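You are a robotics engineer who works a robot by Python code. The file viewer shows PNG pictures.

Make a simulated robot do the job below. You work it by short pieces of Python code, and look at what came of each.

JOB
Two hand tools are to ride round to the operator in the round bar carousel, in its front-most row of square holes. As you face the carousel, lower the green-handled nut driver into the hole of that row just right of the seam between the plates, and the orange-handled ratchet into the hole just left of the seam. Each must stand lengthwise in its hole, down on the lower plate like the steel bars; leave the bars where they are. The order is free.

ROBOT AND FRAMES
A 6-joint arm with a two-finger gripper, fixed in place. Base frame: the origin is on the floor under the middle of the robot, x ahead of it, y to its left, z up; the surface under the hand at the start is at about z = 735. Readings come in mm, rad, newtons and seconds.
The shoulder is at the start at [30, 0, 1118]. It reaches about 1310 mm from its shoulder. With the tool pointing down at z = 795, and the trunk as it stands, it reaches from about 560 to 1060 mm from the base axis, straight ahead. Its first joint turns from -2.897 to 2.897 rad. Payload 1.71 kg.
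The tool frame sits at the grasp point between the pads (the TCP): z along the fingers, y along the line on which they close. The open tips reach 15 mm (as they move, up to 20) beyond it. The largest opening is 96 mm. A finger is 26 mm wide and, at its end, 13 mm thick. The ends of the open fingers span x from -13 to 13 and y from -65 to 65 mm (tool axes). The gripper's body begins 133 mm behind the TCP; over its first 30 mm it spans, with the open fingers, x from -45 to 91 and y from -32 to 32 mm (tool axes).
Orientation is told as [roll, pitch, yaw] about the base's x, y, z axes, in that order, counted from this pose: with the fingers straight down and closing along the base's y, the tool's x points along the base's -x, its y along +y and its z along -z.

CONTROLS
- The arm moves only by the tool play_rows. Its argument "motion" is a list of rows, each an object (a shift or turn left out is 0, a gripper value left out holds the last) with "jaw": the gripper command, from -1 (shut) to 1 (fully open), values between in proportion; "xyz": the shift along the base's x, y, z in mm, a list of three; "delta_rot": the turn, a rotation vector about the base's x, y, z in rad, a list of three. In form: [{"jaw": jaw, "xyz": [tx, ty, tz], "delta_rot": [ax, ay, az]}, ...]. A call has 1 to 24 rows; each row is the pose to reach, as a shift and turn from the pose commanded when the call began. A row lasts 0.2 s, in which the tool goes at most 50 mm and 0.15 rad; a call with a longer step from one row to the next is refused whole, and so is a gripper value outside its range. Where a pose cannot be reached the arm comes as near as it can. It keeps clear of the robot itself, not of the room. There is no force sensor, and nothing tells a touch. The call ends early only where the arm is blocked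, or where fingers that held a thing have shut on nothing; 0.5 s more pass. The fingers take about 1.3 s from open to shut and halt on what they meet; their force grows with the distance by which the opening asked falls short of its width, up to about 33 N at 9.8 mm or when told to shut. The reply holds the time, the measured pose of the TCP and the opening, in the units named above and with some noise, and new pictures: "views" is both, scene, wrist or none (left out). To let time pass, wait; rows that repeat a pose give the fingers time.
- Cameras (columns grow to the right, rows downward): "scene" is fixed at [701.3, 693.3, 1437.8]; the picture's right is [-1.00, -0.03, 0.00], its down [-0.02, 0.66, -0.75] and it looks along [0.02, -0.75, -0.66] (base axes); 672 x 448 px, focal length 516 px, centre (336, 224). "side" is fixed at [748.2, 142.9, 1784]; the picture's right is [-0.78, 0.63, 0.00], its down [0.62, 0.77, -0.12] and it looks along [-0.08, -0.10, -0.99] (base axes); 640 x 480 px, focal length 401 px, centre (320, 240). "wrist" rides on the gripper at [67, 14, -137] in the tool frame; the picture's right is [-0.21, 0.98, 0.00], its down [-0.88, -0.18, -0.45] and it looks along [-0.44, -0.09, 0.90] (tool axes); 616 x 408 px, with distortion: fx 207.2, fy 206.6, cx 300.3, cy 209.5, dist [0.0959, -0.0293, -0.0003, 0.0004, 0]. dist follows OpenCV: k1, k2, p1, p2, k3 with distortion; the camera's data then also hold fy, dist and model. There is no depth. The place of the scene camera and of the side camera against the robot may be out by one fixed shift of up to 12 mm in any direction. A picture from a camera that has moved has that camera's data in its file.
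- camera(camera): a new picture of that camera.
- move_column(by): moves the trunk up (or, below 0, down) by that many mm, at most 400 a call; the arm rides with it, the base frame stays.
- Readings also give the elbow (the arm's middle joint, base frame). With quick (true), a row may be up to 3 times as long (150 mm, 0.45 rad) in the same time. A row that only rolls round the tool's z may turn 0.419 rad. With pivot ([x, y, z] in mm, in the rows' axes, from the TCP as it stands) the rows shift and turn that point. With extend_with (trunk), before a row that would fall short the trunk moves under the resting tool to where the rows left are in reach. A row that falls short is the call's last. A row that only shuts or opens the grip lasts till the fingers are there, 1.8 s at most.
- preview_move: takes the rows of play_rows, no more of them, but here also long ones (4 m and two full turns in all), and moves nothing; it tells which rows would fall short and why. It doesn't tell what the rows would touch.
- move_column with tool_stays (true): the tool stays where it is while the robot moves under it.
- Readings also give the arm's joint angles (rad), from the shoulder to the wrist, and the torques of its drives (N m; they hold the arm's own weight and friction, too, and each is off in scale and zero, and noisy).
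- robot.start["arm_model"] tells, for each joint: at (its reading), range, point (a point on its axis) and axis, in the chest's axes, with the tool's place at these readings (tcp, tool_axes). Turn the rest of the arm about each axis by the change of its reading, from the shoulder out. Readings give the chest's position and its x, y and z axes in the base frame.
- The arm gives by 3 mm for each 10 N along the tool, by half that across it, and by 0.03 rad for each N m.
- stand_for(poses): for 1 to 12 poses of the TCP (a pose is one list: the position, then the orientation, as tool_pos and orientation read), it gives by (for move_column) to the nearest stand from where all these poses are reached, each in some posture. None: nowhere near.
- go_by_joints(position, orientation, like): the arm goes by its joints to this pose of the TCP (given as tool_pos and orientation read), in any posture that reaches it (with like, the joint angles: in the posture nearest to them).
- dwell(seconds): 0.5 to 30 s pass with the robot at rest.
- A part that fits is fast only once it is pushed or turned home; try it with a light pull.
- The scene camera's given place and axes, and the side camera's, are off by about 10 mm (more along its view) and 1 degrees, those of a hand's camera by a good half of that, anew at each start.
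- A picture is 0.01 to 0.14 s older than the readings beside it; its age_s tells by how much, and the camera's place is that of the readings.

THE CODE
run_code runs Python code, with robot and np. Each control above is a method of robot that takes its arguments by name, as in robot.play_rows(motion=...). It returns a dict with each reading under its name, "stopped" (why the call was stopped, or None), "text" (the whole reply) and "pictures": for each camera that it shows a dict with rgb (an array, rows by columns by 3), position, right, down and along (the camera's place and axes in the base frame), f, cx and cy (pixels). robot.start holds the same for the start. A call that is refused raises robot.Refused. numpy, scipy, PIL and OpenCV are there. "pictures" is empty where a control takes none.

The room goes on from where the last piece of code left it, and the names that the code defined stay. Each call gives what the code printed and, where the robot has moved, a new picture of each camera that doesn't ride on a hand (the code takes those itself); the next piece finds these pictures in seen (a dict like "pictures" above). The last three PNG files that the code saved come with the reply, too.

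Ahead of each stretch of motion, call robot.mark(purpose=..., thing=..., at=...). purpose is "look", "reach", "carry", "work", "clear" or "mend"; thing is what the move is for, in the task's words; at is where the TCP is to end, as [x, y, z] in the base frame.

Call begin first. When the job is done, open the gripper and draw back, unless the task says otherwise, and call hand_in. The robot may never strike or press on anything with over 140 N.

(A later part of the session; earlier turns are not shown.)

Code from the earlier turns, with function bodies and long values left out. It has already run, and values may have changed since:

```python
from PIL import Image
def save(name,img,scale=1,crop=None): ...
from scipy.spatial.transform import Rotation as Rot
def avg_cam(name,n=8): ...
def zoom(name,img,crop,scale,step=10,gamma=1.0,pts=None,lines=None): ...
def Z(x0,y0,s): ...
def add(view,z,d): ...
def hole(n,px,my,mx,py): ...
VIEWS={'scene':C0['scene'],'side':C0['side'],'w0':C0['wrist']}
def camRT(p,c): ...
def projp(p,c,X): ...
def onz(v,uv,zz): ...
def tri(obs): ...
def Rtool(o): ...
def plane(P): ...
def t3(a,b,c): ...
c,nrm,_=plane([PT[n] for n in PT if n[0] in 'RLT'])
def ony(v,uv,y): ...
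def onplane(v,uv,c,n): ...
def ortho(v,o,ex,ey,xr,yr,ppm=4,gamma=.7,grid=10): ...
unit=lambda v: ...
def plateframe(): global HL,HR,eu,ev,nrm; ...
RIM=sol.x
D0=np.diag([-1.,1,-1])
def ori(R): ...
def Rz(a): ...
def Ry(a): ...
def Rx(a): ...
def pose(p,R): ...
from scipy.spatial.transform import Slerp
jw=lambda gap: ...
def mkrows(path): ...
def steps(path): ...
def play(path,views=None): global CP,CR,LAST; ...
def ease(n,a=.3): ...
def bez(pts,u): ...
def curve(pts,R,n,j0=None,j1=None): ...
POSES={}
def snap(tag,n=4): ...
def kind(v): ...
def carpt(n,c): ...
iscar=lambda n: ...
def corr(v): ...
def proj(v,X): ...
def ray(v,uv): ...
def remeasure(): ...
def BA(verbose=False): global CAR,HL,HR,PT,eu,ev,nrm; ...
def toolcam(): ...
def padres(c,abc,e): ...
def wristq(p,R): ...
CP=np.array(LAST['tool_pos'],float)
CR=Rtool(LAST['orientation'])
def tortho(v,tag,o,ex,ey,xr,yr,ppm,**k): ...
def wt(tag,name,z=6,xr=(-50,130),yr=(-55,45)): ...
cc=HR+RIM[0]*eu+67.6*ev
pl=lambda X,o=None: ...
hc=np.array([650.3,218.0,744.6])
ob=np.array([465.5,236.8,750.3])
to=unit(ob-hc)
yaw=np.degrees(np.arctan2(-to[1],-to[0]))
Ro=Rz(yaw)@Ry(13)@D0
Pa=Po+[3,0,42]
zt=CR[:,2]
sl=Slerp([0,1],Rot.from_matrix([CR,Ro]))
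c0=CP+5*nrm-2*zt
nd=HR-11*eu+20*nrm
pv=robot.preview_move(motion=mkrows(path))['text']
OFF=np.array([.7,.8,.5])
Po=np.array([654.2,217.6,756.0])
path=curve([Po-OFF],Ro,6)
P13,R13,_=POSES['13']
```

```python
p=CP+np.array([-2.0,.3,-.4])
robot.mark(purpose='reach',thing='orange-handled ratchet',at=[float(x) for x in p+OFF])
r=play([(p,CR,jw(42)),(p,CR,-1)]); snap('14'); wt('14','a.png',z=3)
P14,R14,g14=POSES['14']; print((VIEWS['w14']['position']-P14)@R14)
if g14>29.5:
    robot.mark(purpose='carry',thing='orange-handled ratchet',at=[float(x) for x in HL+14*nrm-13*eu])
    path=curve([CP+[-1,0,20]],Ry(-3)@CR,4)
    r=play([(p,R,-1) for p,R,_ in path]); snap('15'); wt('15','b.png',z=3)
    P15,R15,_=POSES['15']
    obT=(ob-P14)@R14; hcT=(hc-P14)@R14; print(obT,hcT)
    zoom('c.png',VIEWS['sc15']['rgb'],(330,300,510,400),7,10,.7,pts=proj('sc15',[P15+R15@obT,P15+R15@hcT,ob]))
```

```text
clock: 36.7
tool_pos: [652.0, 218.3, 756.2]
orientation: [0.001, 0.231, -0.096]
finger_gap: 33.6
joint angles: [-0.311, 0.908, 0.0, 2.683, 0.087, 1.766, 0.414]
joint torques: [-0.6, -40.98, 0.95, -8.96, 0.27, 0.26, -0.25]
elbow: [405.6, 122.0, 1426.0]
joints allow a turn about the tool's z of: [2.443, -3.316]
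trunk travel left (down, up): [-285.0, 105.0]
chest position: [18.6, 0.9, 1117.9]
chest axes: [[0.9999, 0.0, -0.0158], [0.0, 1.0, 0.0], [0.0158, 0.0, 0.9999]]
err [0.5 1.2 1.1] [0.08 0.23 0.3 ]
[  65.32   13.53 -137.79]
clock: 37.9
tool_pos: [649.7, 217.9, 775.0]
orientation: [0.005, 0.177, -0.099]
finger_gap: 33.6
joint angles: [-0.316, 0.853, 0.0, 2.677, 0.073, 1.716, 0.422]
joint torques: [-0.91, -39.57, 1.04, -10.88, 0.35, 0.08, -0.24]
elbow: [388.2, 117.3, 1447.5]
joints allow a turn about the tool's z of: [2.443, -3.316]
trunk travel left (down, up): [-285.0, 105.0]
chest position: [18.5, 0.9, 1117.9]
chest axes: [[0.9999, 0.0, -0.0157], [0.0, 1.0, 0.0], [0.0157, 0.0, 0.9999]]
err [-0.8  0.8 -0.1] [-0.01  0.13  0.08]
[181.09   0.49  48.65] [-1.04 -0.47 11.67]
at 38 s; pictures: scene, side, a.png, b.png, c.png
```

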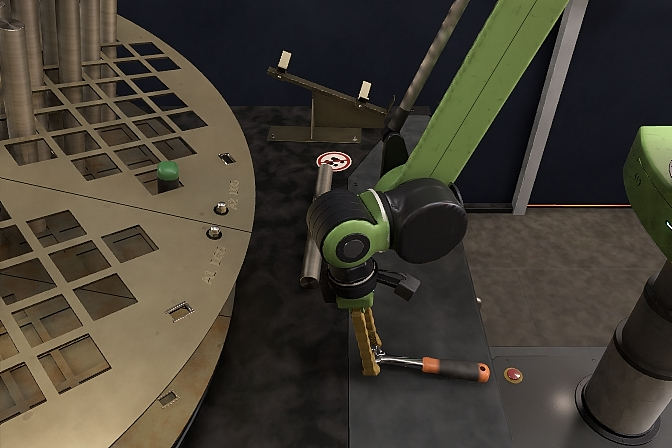

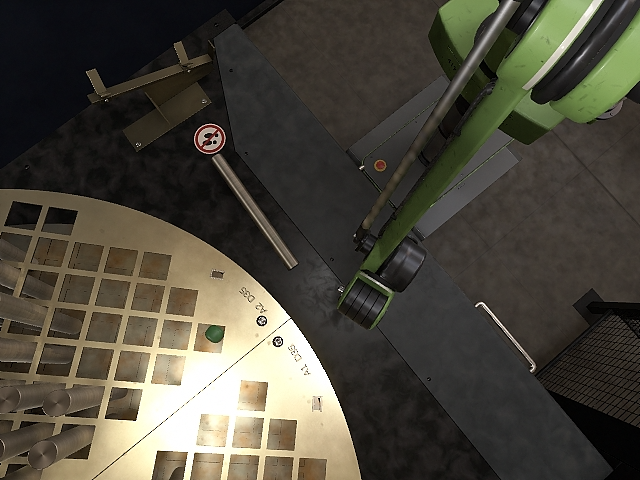

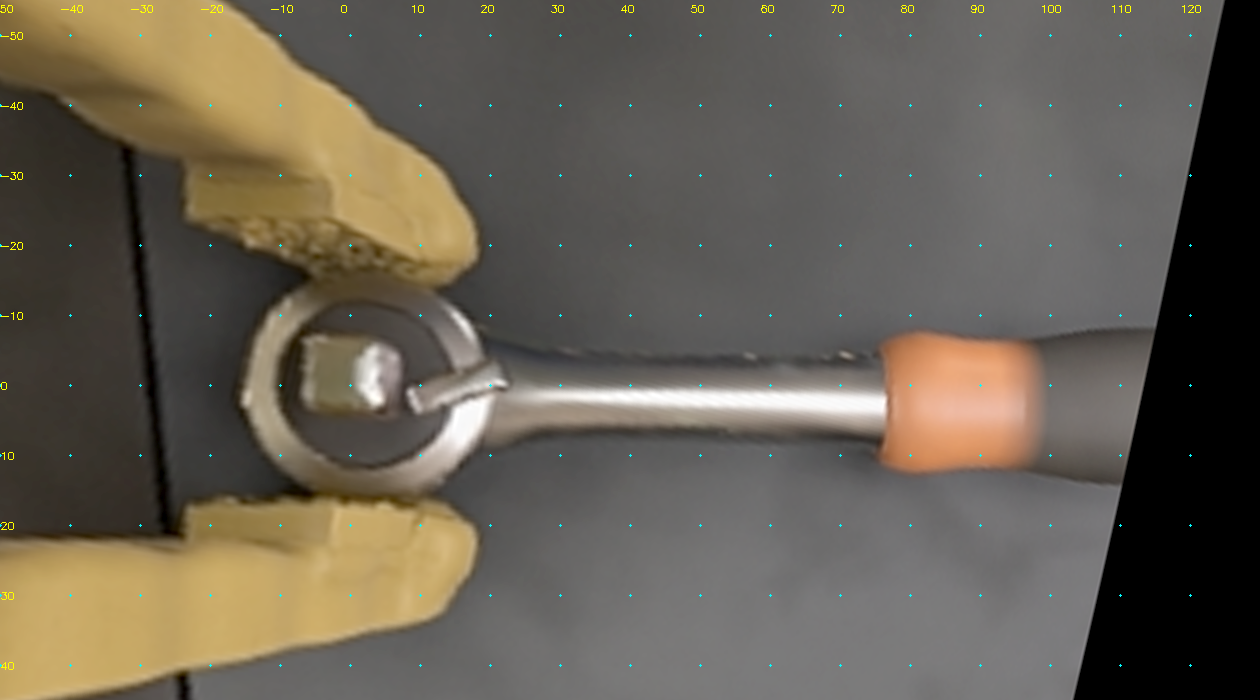

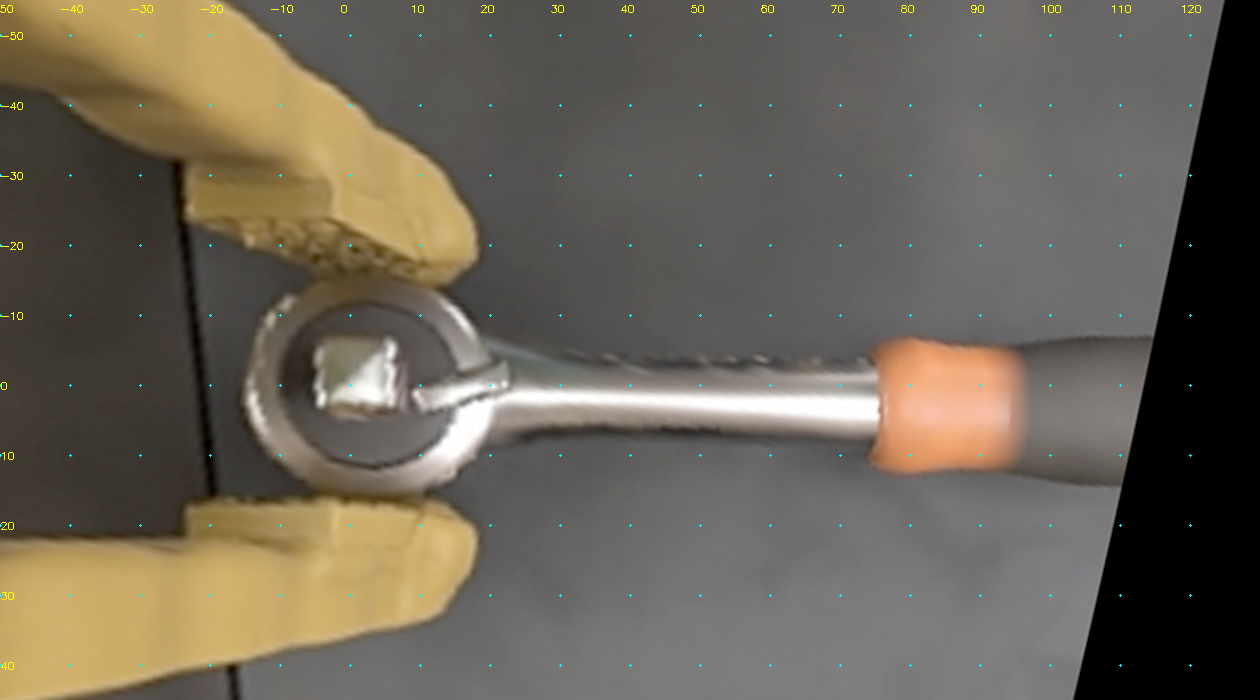

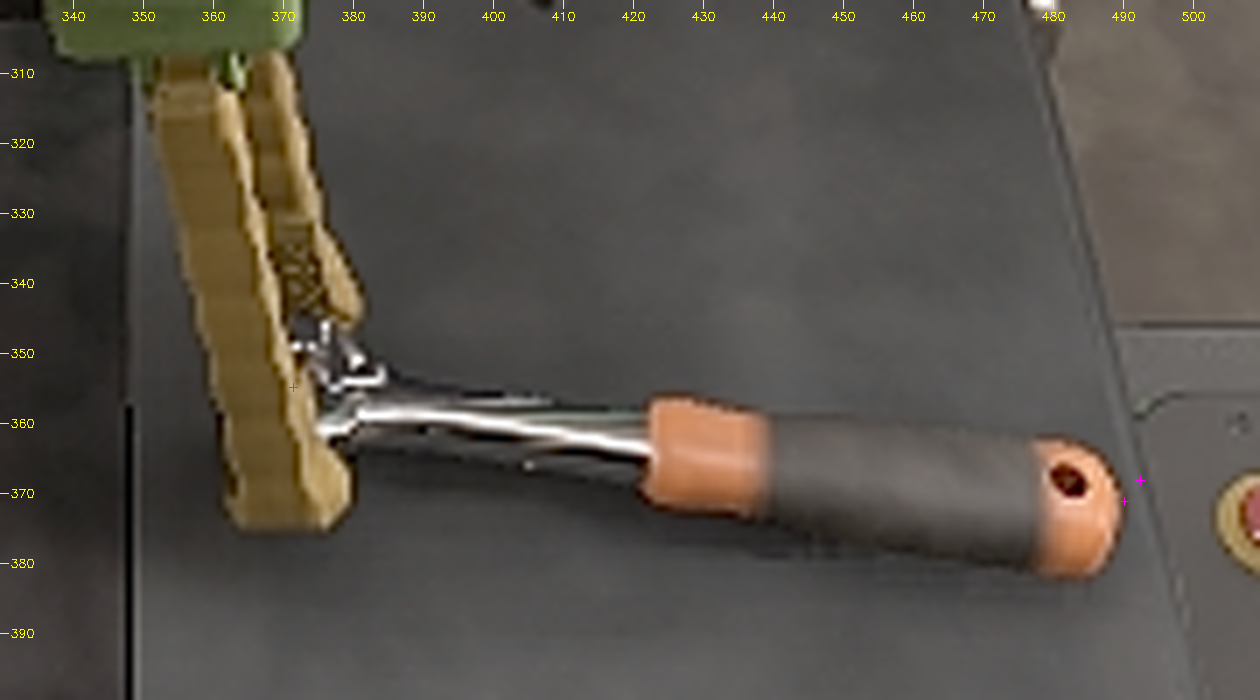

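```python
OFF=np.array([0,.8,.6])
hcT=np.array([.8,0,11.5]); be=np.radians(15.0); tT=np.array([np.cos(be),0,np.sin(be)]); mT=np.array([-np.sin(be),0,np.cos(be)])
obT=hcT+185.8*tT; rcT=obT-10*tT+4*mT
rc0=CP+CR@rcT; print(rc0+OFF)
Rend=Rz(-3)@Ry(10-70)@D0
sl=Slerp([0,1],Rot.from_matrix([CR,Rend]))
path=[]
for u in ease(17,.25):
    R=sl(min(1,u)).as_matrix()
    zrc=rc0[2]+1.0*u+22*max(0,(u-.85)/.15)**2
    x=CP[0]+(748-CP[0])*u**2; y=CP[1]
    p=np.array([x,y,zrc-(R@rcT)[2]]); path.append((p,R,-1))
for p,R,_ in path[::2]: print(p,p+R@rcT,wristq(p,R))
pv=robot.preview_move(motion=mkrows(path))['text']; print([a.max() for a in steps(path)],pv)
if pv.startswith('every'):
    robot.mark(purpose='carry',thing='orange-handled ratchet',at=[float(x) for x in HL+14*nrm-13*eu])
    r=play(path); snap('16'); wt('16','a.png',z=3)
    P16,R16,_=POSES['16']
    zoom('b.png',VIEWS['sc16']['rgb'],(240,220,400,380),7,10,.7,pts=proj('sc16',[P16+R16@obT,P16+R16@hcT]))
```

```text
[473.85 236.01 745.25]
[650.51 217.1  777.11] [474.21 235.12 744.66] [ 691.06 1025.74    4.06   98.46]
[651.17 217.1  793.01] [478.45 234.31 744.74] [ 670.92 1044.33    2.09   93.67]
[655.46 217.1  822.49] [493.59 232.49 744.88] [ 634.88 1073.2    -1.96   84.54]
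[664.75 217.1  852.2 ] [520.51 230.11 745.04] [ 600.68 1093.49   -7.02   74.74]
[678.85 217.1  877.99] [557.53 227.43 745.19] [ 573.62 1101.01  -12.97   65.26]
[697.74 217.1  898.91] [603.81 224.55 745.35] [ 554.96 1095.51  -20.08   56.16]
[721.34 217.1  914.17] [658.13 221.58 745.51] [ 545.8  1077.27  -28.67   47.54]
[740.94 217.1  933.79] [700.97 219.47 758.12] [ 545.53 1069.49  -36.     41.73]
[748.   217.1  944.94] [715.97 218.78 767.65] [ 546.66 1070.94  -38.74   39.87]
[np.float64(16.124576643479642), np.float64(0.09590056081536365)] every row is in reach
clock: 41.6
tool_pos: [747.9, 218.1, 944.9]
orientation: [0.004, -1.042, -0.061]
finger_gap: 33.6
joint angles: [-0.442, 0.635, 0.0, 2.833, -0.702, 0.698, 0.838]
joint torques: [-1.13, -32.27, 1.36, -8.44, -0.72, -1.33, -0.22]
elbow: [297.5, 129.5, 1521.5]
joints allow a turn about the tool's z of: [2.094, -3.84]
trunk travel left (down, up): [-285.0, 105.0]
chest position: [18.5, 0.9, 1117.9]
chest axes: [[0.9999, 0.0, -0.0158], [0.0, 1.0, 0.0], [0.0158, 0.0, 0.9999]]
err [-0.1   1.   -0.04] [ 0.13  0.29 -0.3 ]
at 42 s; pictures: scene, side, a.png, b.png
```

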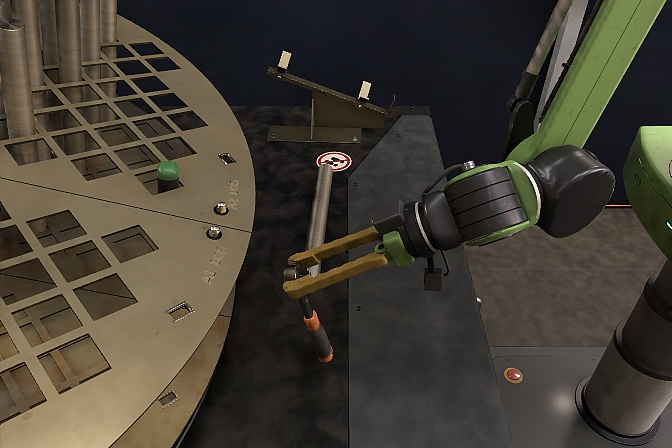

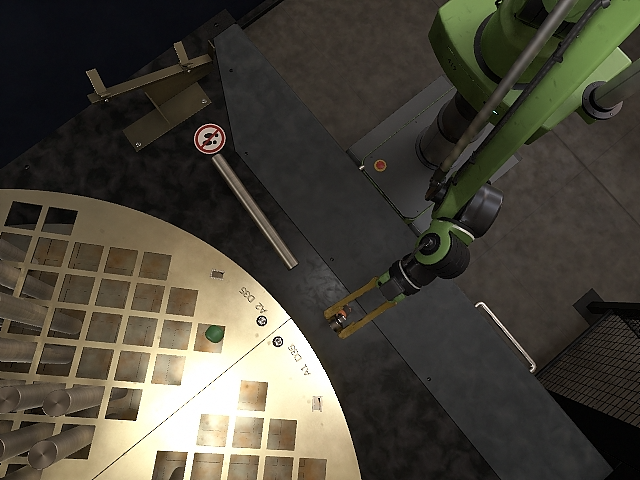

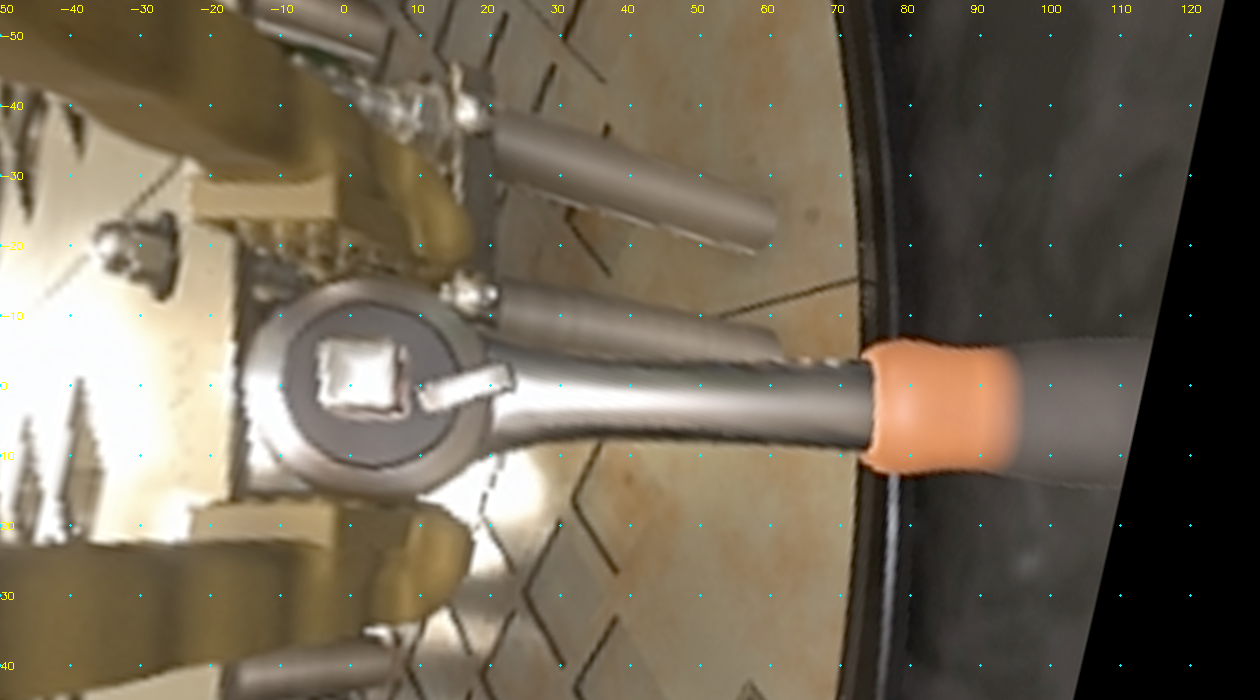

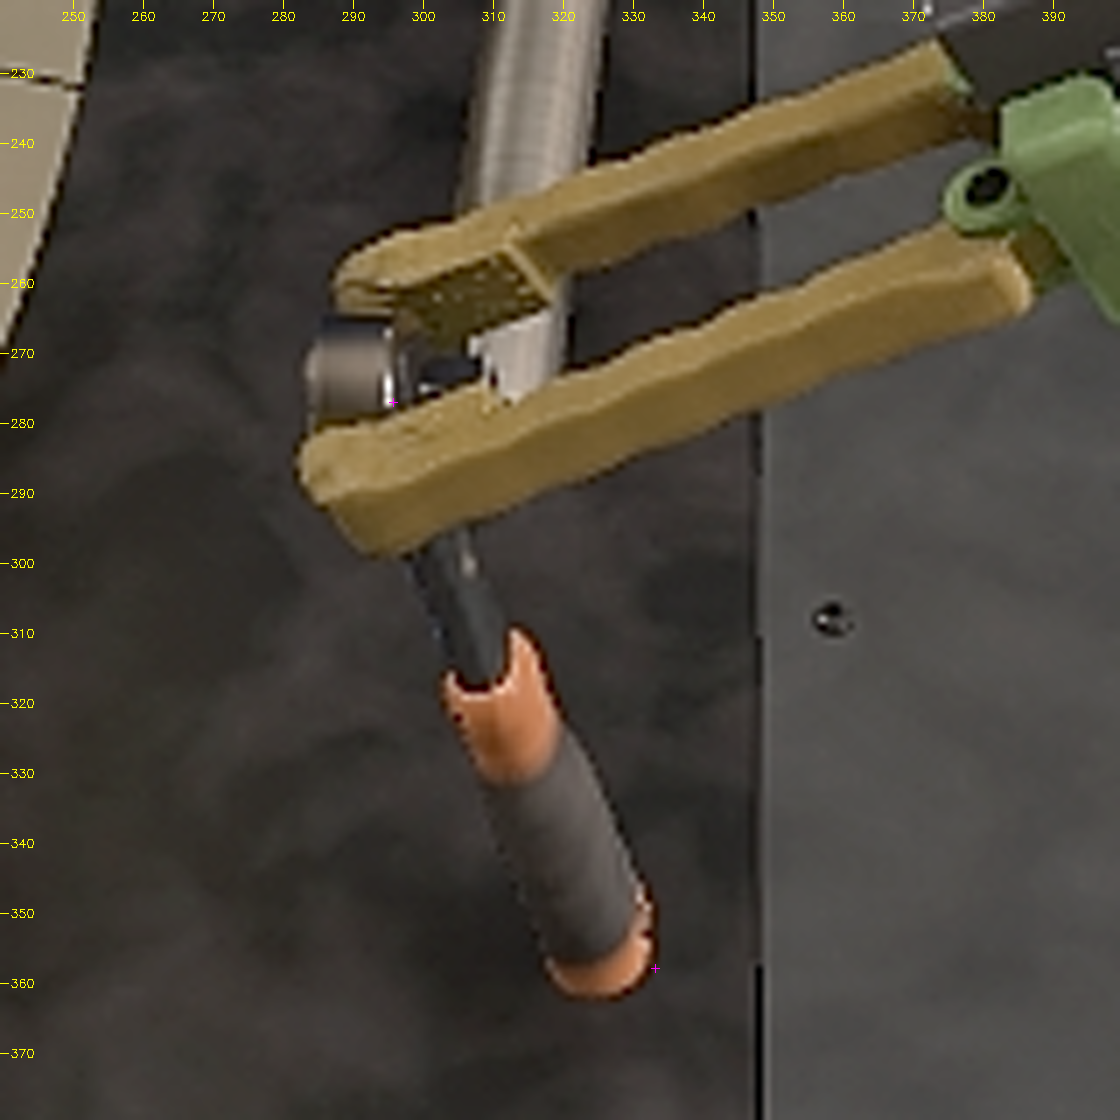

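```python
X=onplane('sc16',Z(240,220,7)(600,941),P16,R16[:,1]); q=(X-P16)@R16-hcT; print(q,np.linalg.norm(q),np.degrees(np.arctan2(q[2],q[0])))
def setbeta(b):
    global tT,mT,obT
    be=np.radians(b); tT=np.array([np.cos(be),0,np.sin(be)]); mT=np.array([-np.sin(be),0,np.cos(be)]); obT=hcT+185.8*tT
beta=np.degrees(np.arctan2(q[2],q[0])); setbeta(beta)
def Rfor(lean):
    t=unit(-nrm-np.tan(np.radians(lean))*eu); m=np.cross(t,ev)
    return np.c_[t,ev,m]@np.c_[tT,[0,1,0],mT].T
Rin=Rfor(1.2); OFF=np.array([.3,.7,-.2])
Ppre=HL-1*eu+25*nrm-Rin@obT; print(Ppre,Rin[:,2])
sl=Slerp([0,1],Rot.from_matrix([CR,Rin]))
path=[]
for u in ease(20,.3):
    p=bez([CP,(752,217,1110),(770,217,1215),Ppre-OFF],u); path.append((p,sl(min(1,u)).as_matrix(),-1))
for p,R,_ in path[1::2]: print(p,pl(p+R@obT,HL),wristq(p,R))
pv=robot.preview_move(motion=mkrows(path))['text']; print([a.max() for a in steps(path)],pv)
bb=np.array([pl(p+R@obT,HL) for p,R,_ in path]); ok=np.all((bb[:,2]>18)|(bb[:,0]<-180)); print(ok)
if pv.startswith('every') and ok and 14<beta<22:
    robot.mark(purpose='carry',thing='orange-handled ratchet',at=[float(x) for x in HL+15*nrm-13*eu])
    r=play(path); snap('17'); wt('17','a.png',z=3)
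    P17,R17,_=POSES['17']; pts=[P17+R17@obT,P17+R17@(obT-14*tT),P17+R17@hcT,HL]
    zoom('b.png',VIEWS['sc17']['rgb'],(70,50,270,280),5,20,.8,pts=proj('sc17',pts))
    zoom('c.png',VIEWS['si17']['rgb'],(220,350,320,440),10,10,1,pts=proj('si17',pts))
```

```text
[165.66   0.    54.06] 174.26193563740787 18.074147397694066
[ 897.29  216.89 1204.13] [ 1.   -0.   -0.05]
[748.31 217.09 956.63] [-298.39    0.71 -154.14] [ 545.56 1080.18  -39.42   39.4 ]
[749.61 217.07 990.42] [-281.82    0.51 -124.6 ] [ 542.75 1106.51  -41.54   37.98]
[ 753.43  217.04 1042.23] [-253.67    0.22  -79.71] [ 540.09 1145.61  -45.27   35.65]
[ 761.97  216.99 1096.28] [-218.12   -0.06  -34.01] [ 541.32 1183.97  -50.09   32.85]
[ 776.37  216.91 1140.53] [-179.45   -0.28    1.48] [ 548.87 1212.15  -55.35   29.99]
[ 798.31  216.79 1174.03] [-136.39   -0.44   25.38] [ 564.36 1229.25  -61.21   27.06]
[ 829.43  216.61 1195.8 ] [-87.67  -0.56  36.29] [ 589.49 1234.36  -67.97   24.07]
[ 863.59  216.4  1204.28] [-41.85  -0.64  34.47] [ 619.11 1228.82  -74.67   21.62]
[ 888.1   216.24 1204.89] [-11.74  -0.69  28.24] [ 641.13 1220.99  -79.34   20.21]
[ 896.99  216.19 1204.33] [-1.23 -0.7  25.28] [ 649.23 1217.61  -81.03   19.76]
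[np.float64(28.418623151069003), np.float64(0.0338191593518415)] every row is in reach
False
at 42 s; pictures: scene, side
```

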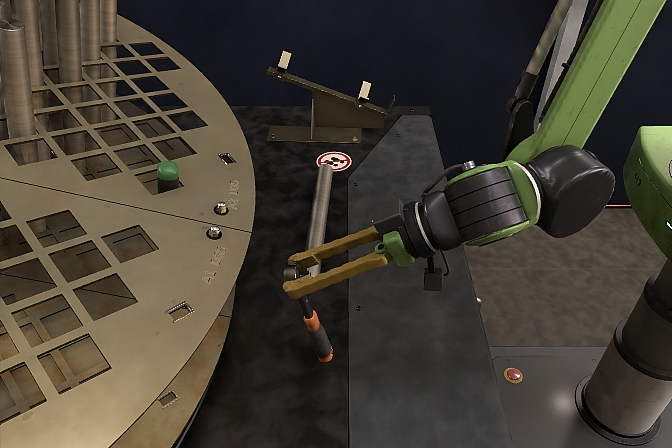

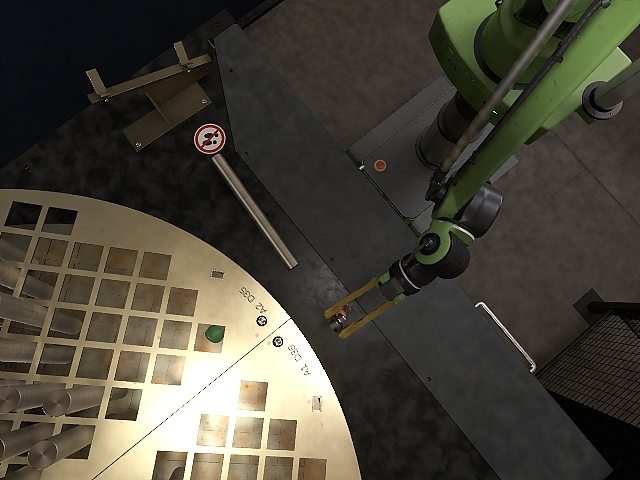

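```python
path=[]
for u in ease(20,.3):
    p=bez([CP,(748,217,1135),(755,217,1232),Ppre-OFF],u); path.append((p,sl(min(1,u)).as_matrix(),-1))
pv=robot.preview_move(motion=mkrows(path))['text']; print([a.max() for a in steps(path)],pv)
bb=np.array([pl(p+R@obT,HL) for p,R,_ in path]); ok=np.all((bb[:,2]>18)|(bb[:,0]<-180)); print(ok,bb[7:14])
if pv.startswith('every') and ok:
    robot.mark(purpose='carry',thing='orange-handled ratchet',at=[float(x) for x in HL+15*nrm-13*eu])
    r=play(path); snap('17'); wt('17','a.png',z=3)
    P17,R17,_=POSES['17']; pts=[P17+R17@obT,P17+R17@(obT-14*tT),P17+R17@hcT,HL]
    print((VIEWS['w17']['position']-P17)@R17)
    zoom('b.png',VIEWS['sc17']['rgb'],(70,50,270,280),5,20,.8,pts=proj('sc17',pts))
    zoom('c.png',VIEWS['si17']['rgb'],(220,350,320,440),10,10,1,pts=proj('si17',pts))
```

```text
[np.float64(30.5180159990197), np.float64(0.0338191593518415)] every row is in reach
True [[-219.1    -0.06  -17.84]
 [-200.97   -0.17    2.1 ]
 [-181.88   -0.27   18.59]
 [-161.6    -0.36   31.49]
 [-139.88   -0.44   40.64]
 [-116.48   -0.5    45.91]
 [ -91.16   -0.56   47.15]]
clock: 46.1
tool_pos: [898.9, 215.7, 1204.5]
orientation: [0.01, -1.512, -0.011]
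finger_gap: 33.6
joint angles: [-0.347, 0.457, 0.0, 2.391, -1.45, 0.351, 1.457]
joint torques: [-1.24, -33.55, 0.59, -16.19, -0.52, -0.48, -0.23]
elbow: [235.2, 73.9, 1567.4]
joints allow a turn about the tool's z of: [1.571, -4.363]
trunk travel left (down, up): [-285.0, 105.0]
chest position: [18.6, 0.9, 1117.9]
chest axes: [[0.9999, 0.0, -0.0158], [0.0, 1.0, 0.0], [0.0158, 0.0, 0.9999]]
err [ 1.91 -0.49  0.17] [-0.04  0.35  0.07]
[  68.65   13.32 -136.62]
at 46 s; pictures: scene, side, a.png, b.png, c.png
```

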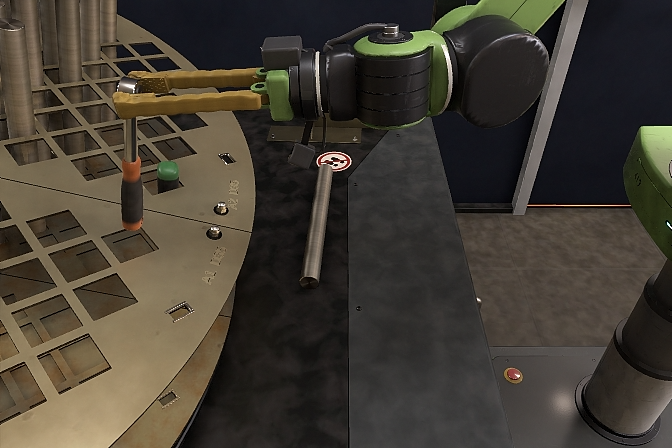

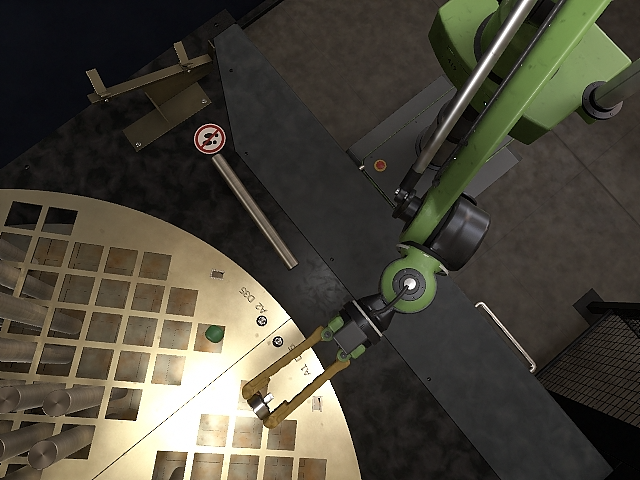

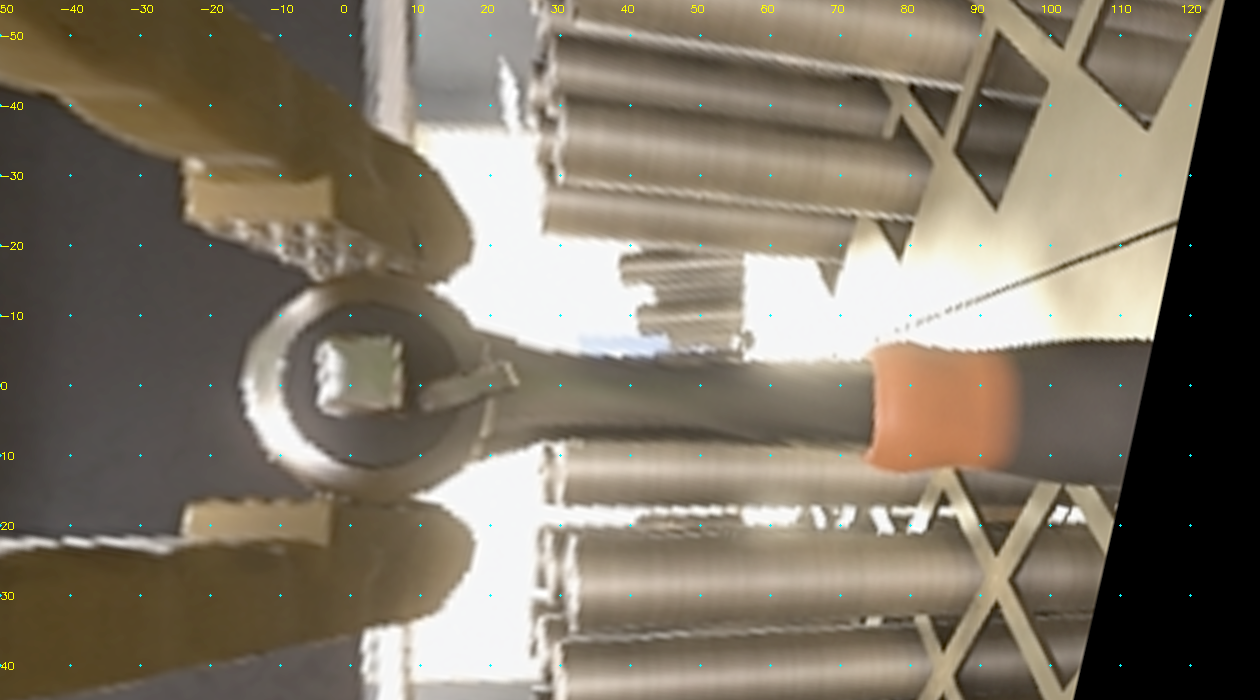

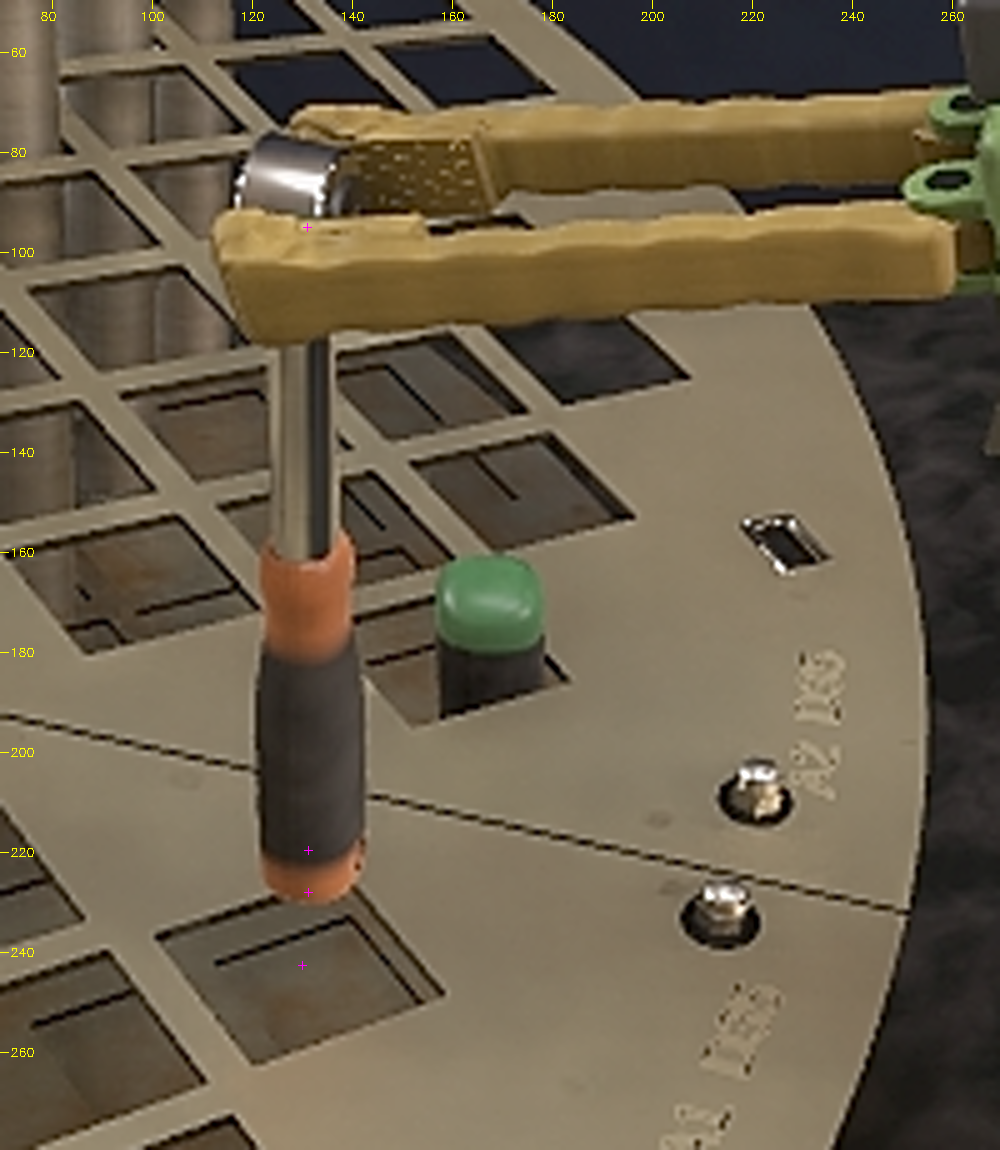

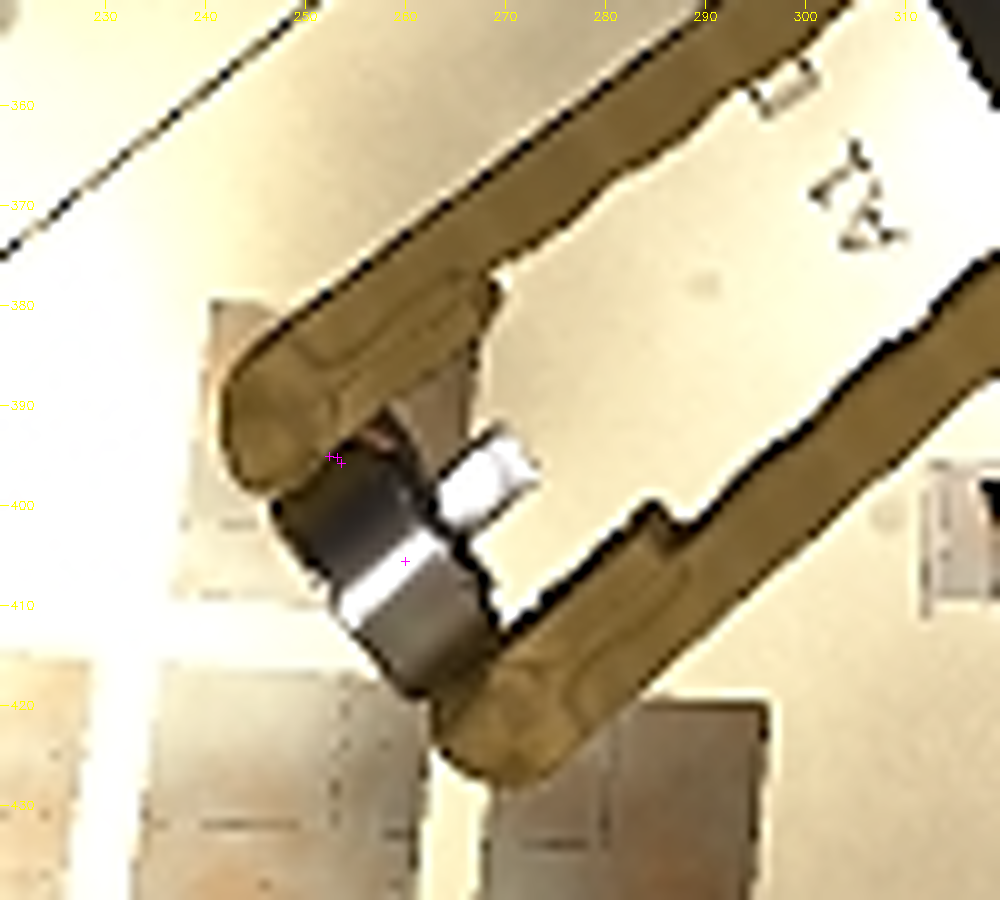

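```python
OFF=np.array([.2,.5,-1.2])
hcT=np.array([.8,0,12.2]); setbeta(17.5)
o=Rin@hcT
Pin=HL+16.6*nrm-(o@eu)*eu-(o@ev)*ev; print(Pin,pl(Pin+Rin@hcT,HL),pl(Pin+Rin@obT,HL))
for q in [(80,28,-134),(80,0,-134),(54,0,-148),(30,32,-130),(30,-32,-130)]:
    X=Pin+Rin@np.array(q); d=X-cc; print(q,'beyond rim',np.hypot(d@eu,d@ev)-RIM[2],'h',d@nrm)
path=[(p,R,-1) for p,R,_ in curve([Pin-OFF],Rin,15)]
pv=robot.preview_move(motion=mkrows(path))['text']; print([a.max() for a in steps(path)],pv)
if pv.startswith('every'):
    robot.mark(purpose='carry',thing='orange-handled ratchet',at=[float(x) for x in Pin])
    r=play(path); snap('18')
    P18,R18,_=POSES['18']; print(pl(P18,HL),(VIEWS['w18']['position']-P18)@R18)
    zoom('a.png',VIEWS['w18']['rgb'],(0,0,616,408),2,40,.6)
    zoom('b.png',VIEWS['sc18']['rgb'],(70,180,300,320),6,20,.8)
    zoom('c.png',VIEWS['si18']['rgb'],(220,350,320,440),10,10,1,pts=proj('si18',[HL+12*nrm]))
```

```text
[ 949.5   217.   1012.37] [ 0.    0.   11.82] [  -5.75    0.   -173.89]
(80, 28, -134) beyond rim 22.95201149948548 h -14.684139523734475
(80, 0, -134) beyond rim 19.56748912174146 h -14.684139523734473
(54, 0, -148) beyond rim 24.17724927849997 h 14.479799214877378
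(30, 32, -130) beyond rim 3.4757407779650293 h 31.193005856245136
(30, -32, -130) beyond rim -3.1389516793848316 h 31.193005856245104
[np.float64(18.83848624492736), np.float64(3.8831008315562573e-16)] every row is in reach
clock: 49.5
tool_pos: [950.6, 216.6, 1013.7]
orientation: [0.012, -1.512, -0.013]
finger_gap: 33.6
joint angles: [-0.321, 0.85, 0.0, 2.662, -1.44, 0.325, 1.447]
joint torques: [-1.55, -42.17, 1.33, -12.4, -0.43, -0.57, -0.29]
elbow: [386.6, 115.6, 1448.1]
joints allow a turn about the tool's z of: [1.571, -4.363]
trunk travel left (down, up): [-285.0, 105.0]
chest position: [18.6, 0.9, 1117.9]
chest axes: [[0.9999, 0.0, -0.0159], [0.0, 1.0, -0.0001], [0.0159, 0.0001, 0.9999]]
err [1.3  0.1  0.13] [-0.03  0.35  0.07]
[-9.82 -0.4  17.57] [  68.27   14.22 -135.24]
at 50 s; pictures: scene, side, a.png, b.png, c.png
```

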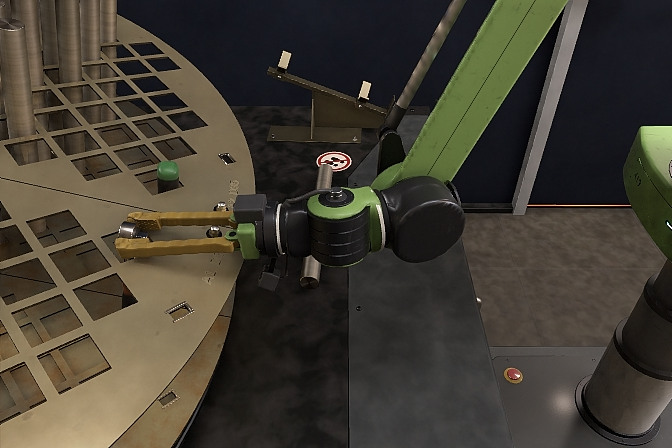

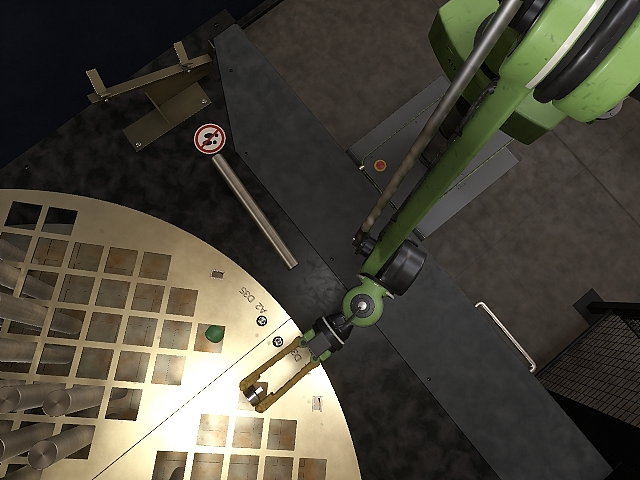

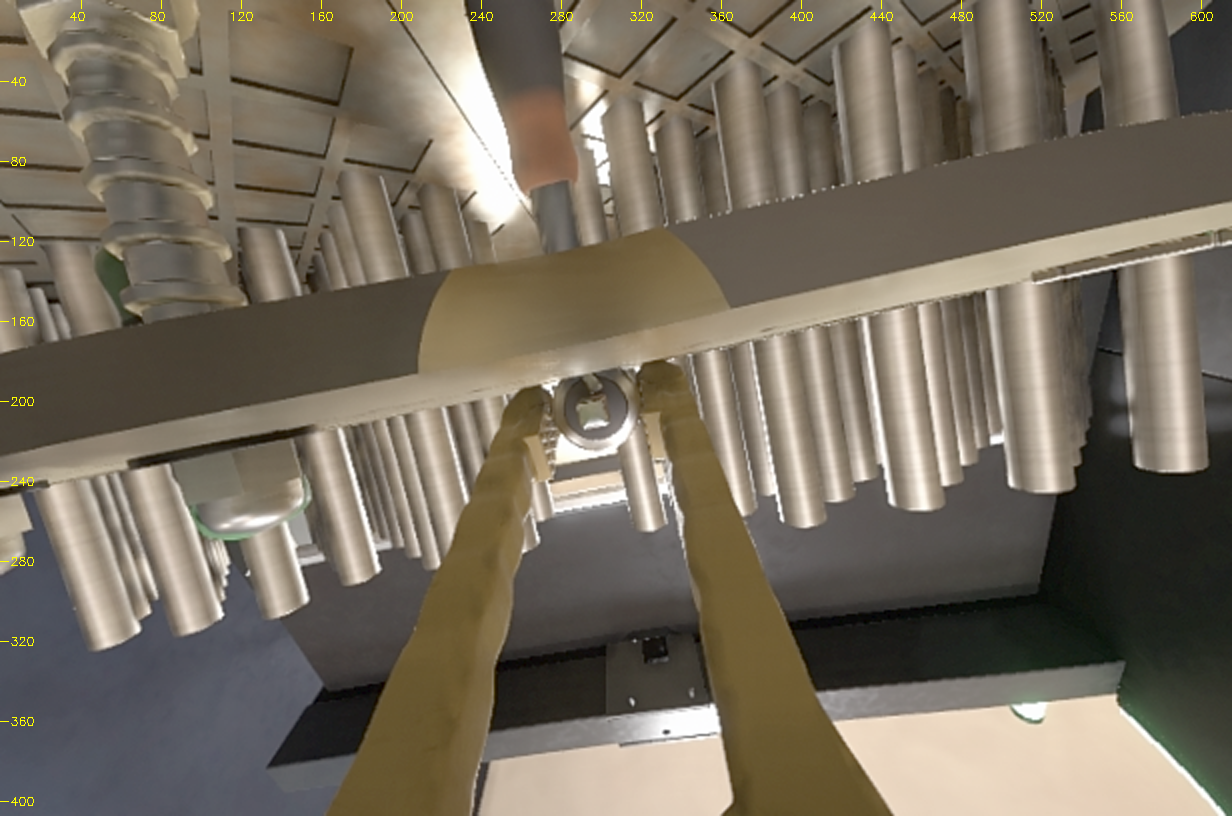

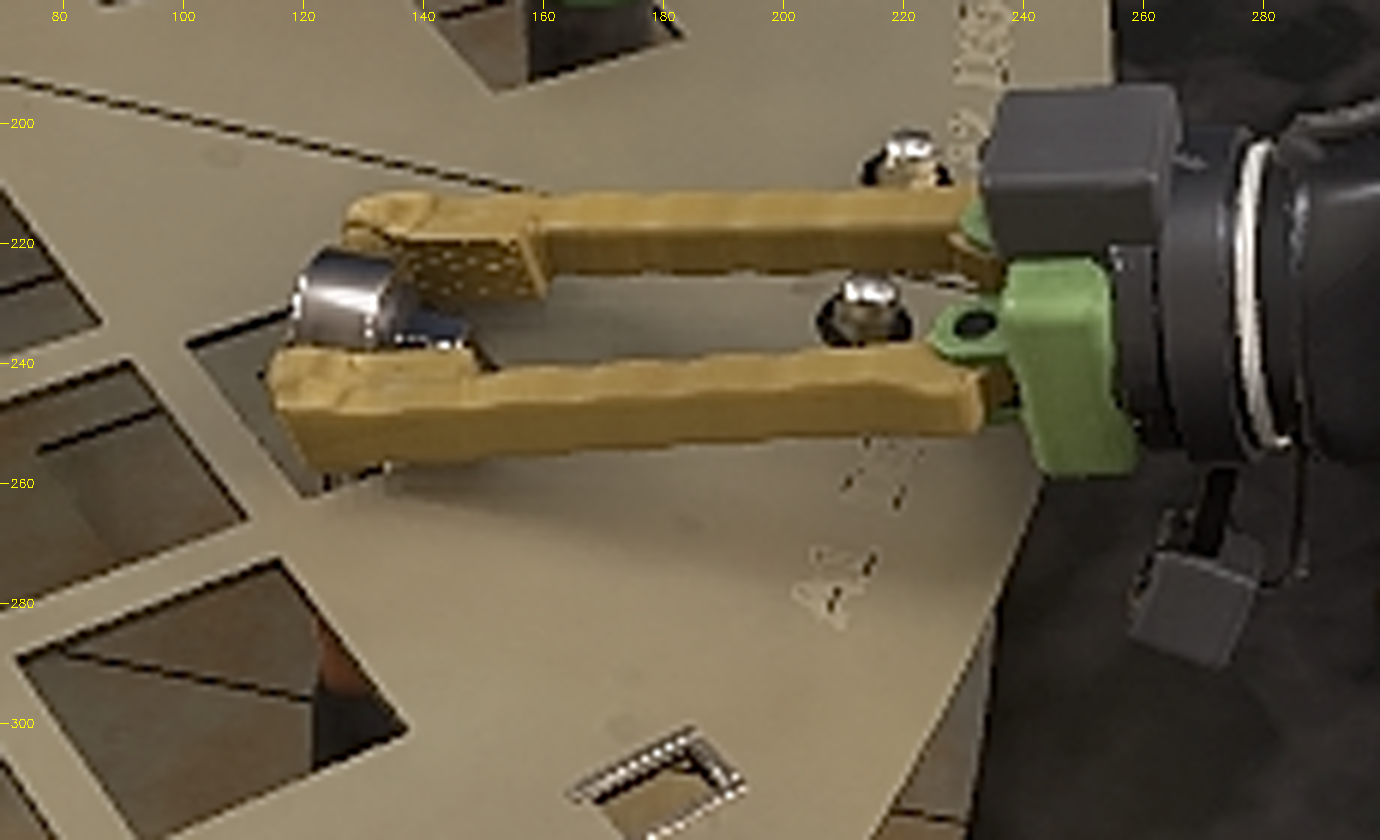

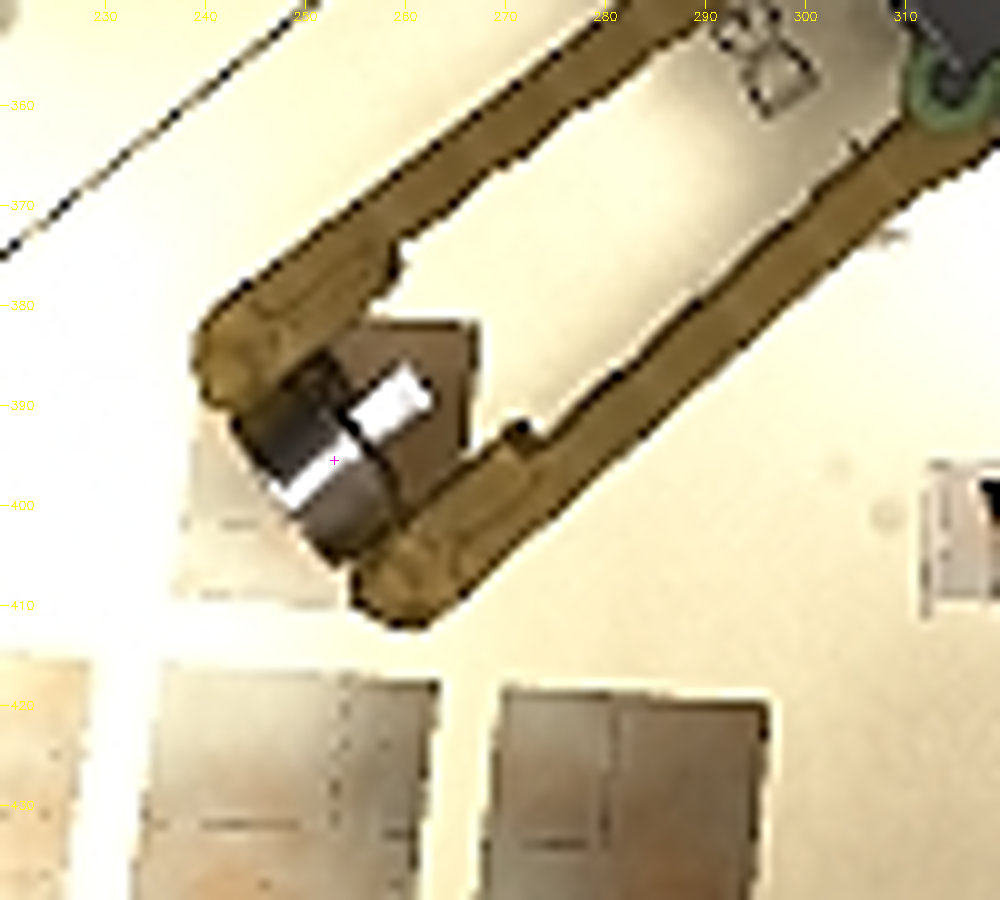

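```python
robot.mark(purpose='clear',thing='orange-handled ratchet',at=[float(x) for x in Pin])
r=play([(CP,CR,jw(36)),(CP,CR,jw(41)),(CP,CR,jw(46))]); snap('19')
zoom('a.png',VIEWS['w19']['rgb'],(0,0,616,408),2,40,.6)
zoom('b.png',VIEWS['sc19']['rgb'],(50,190,250,380),6,20,.8)
zoom('c.png',VIEWS['si19']['rgb'],(220,350,320,440),10,10,1,pts=proj('si19',[HL]))
```

```text
clock: 50.9
tool_pos: [950.7, 216.5, 1014.0]
orientation: [0.01, -1.512, -0.011]
finger_gap: 45.8
joint angles: [-0.319, 0.848, 0.0, 2.662, -1.442, 0.323, 1.449]
joint torques: [-0.65, -40.6, 1.02, -11.58, -0.28, -0.34, -0.24]
elbow: [386.6, 115.6, 1448.1]
joints allow a turn about the tool's z of: [1.571, -4.363]
trunk travel left (down, up): [-285.0, 105.0]
chest position: [18.6, 1.0, 1117.9]
chest axes: [[0.9999, 0.0, -0.0159], [0.0, 1.0, -0.0001], [0.0159, 0.0001, 0.9999]]
err [ 1.4  -0.    0.43] [-0.04  0.35  0.07]
at 51 s; pictures: scene, side, a.png, b.png, c.png
```

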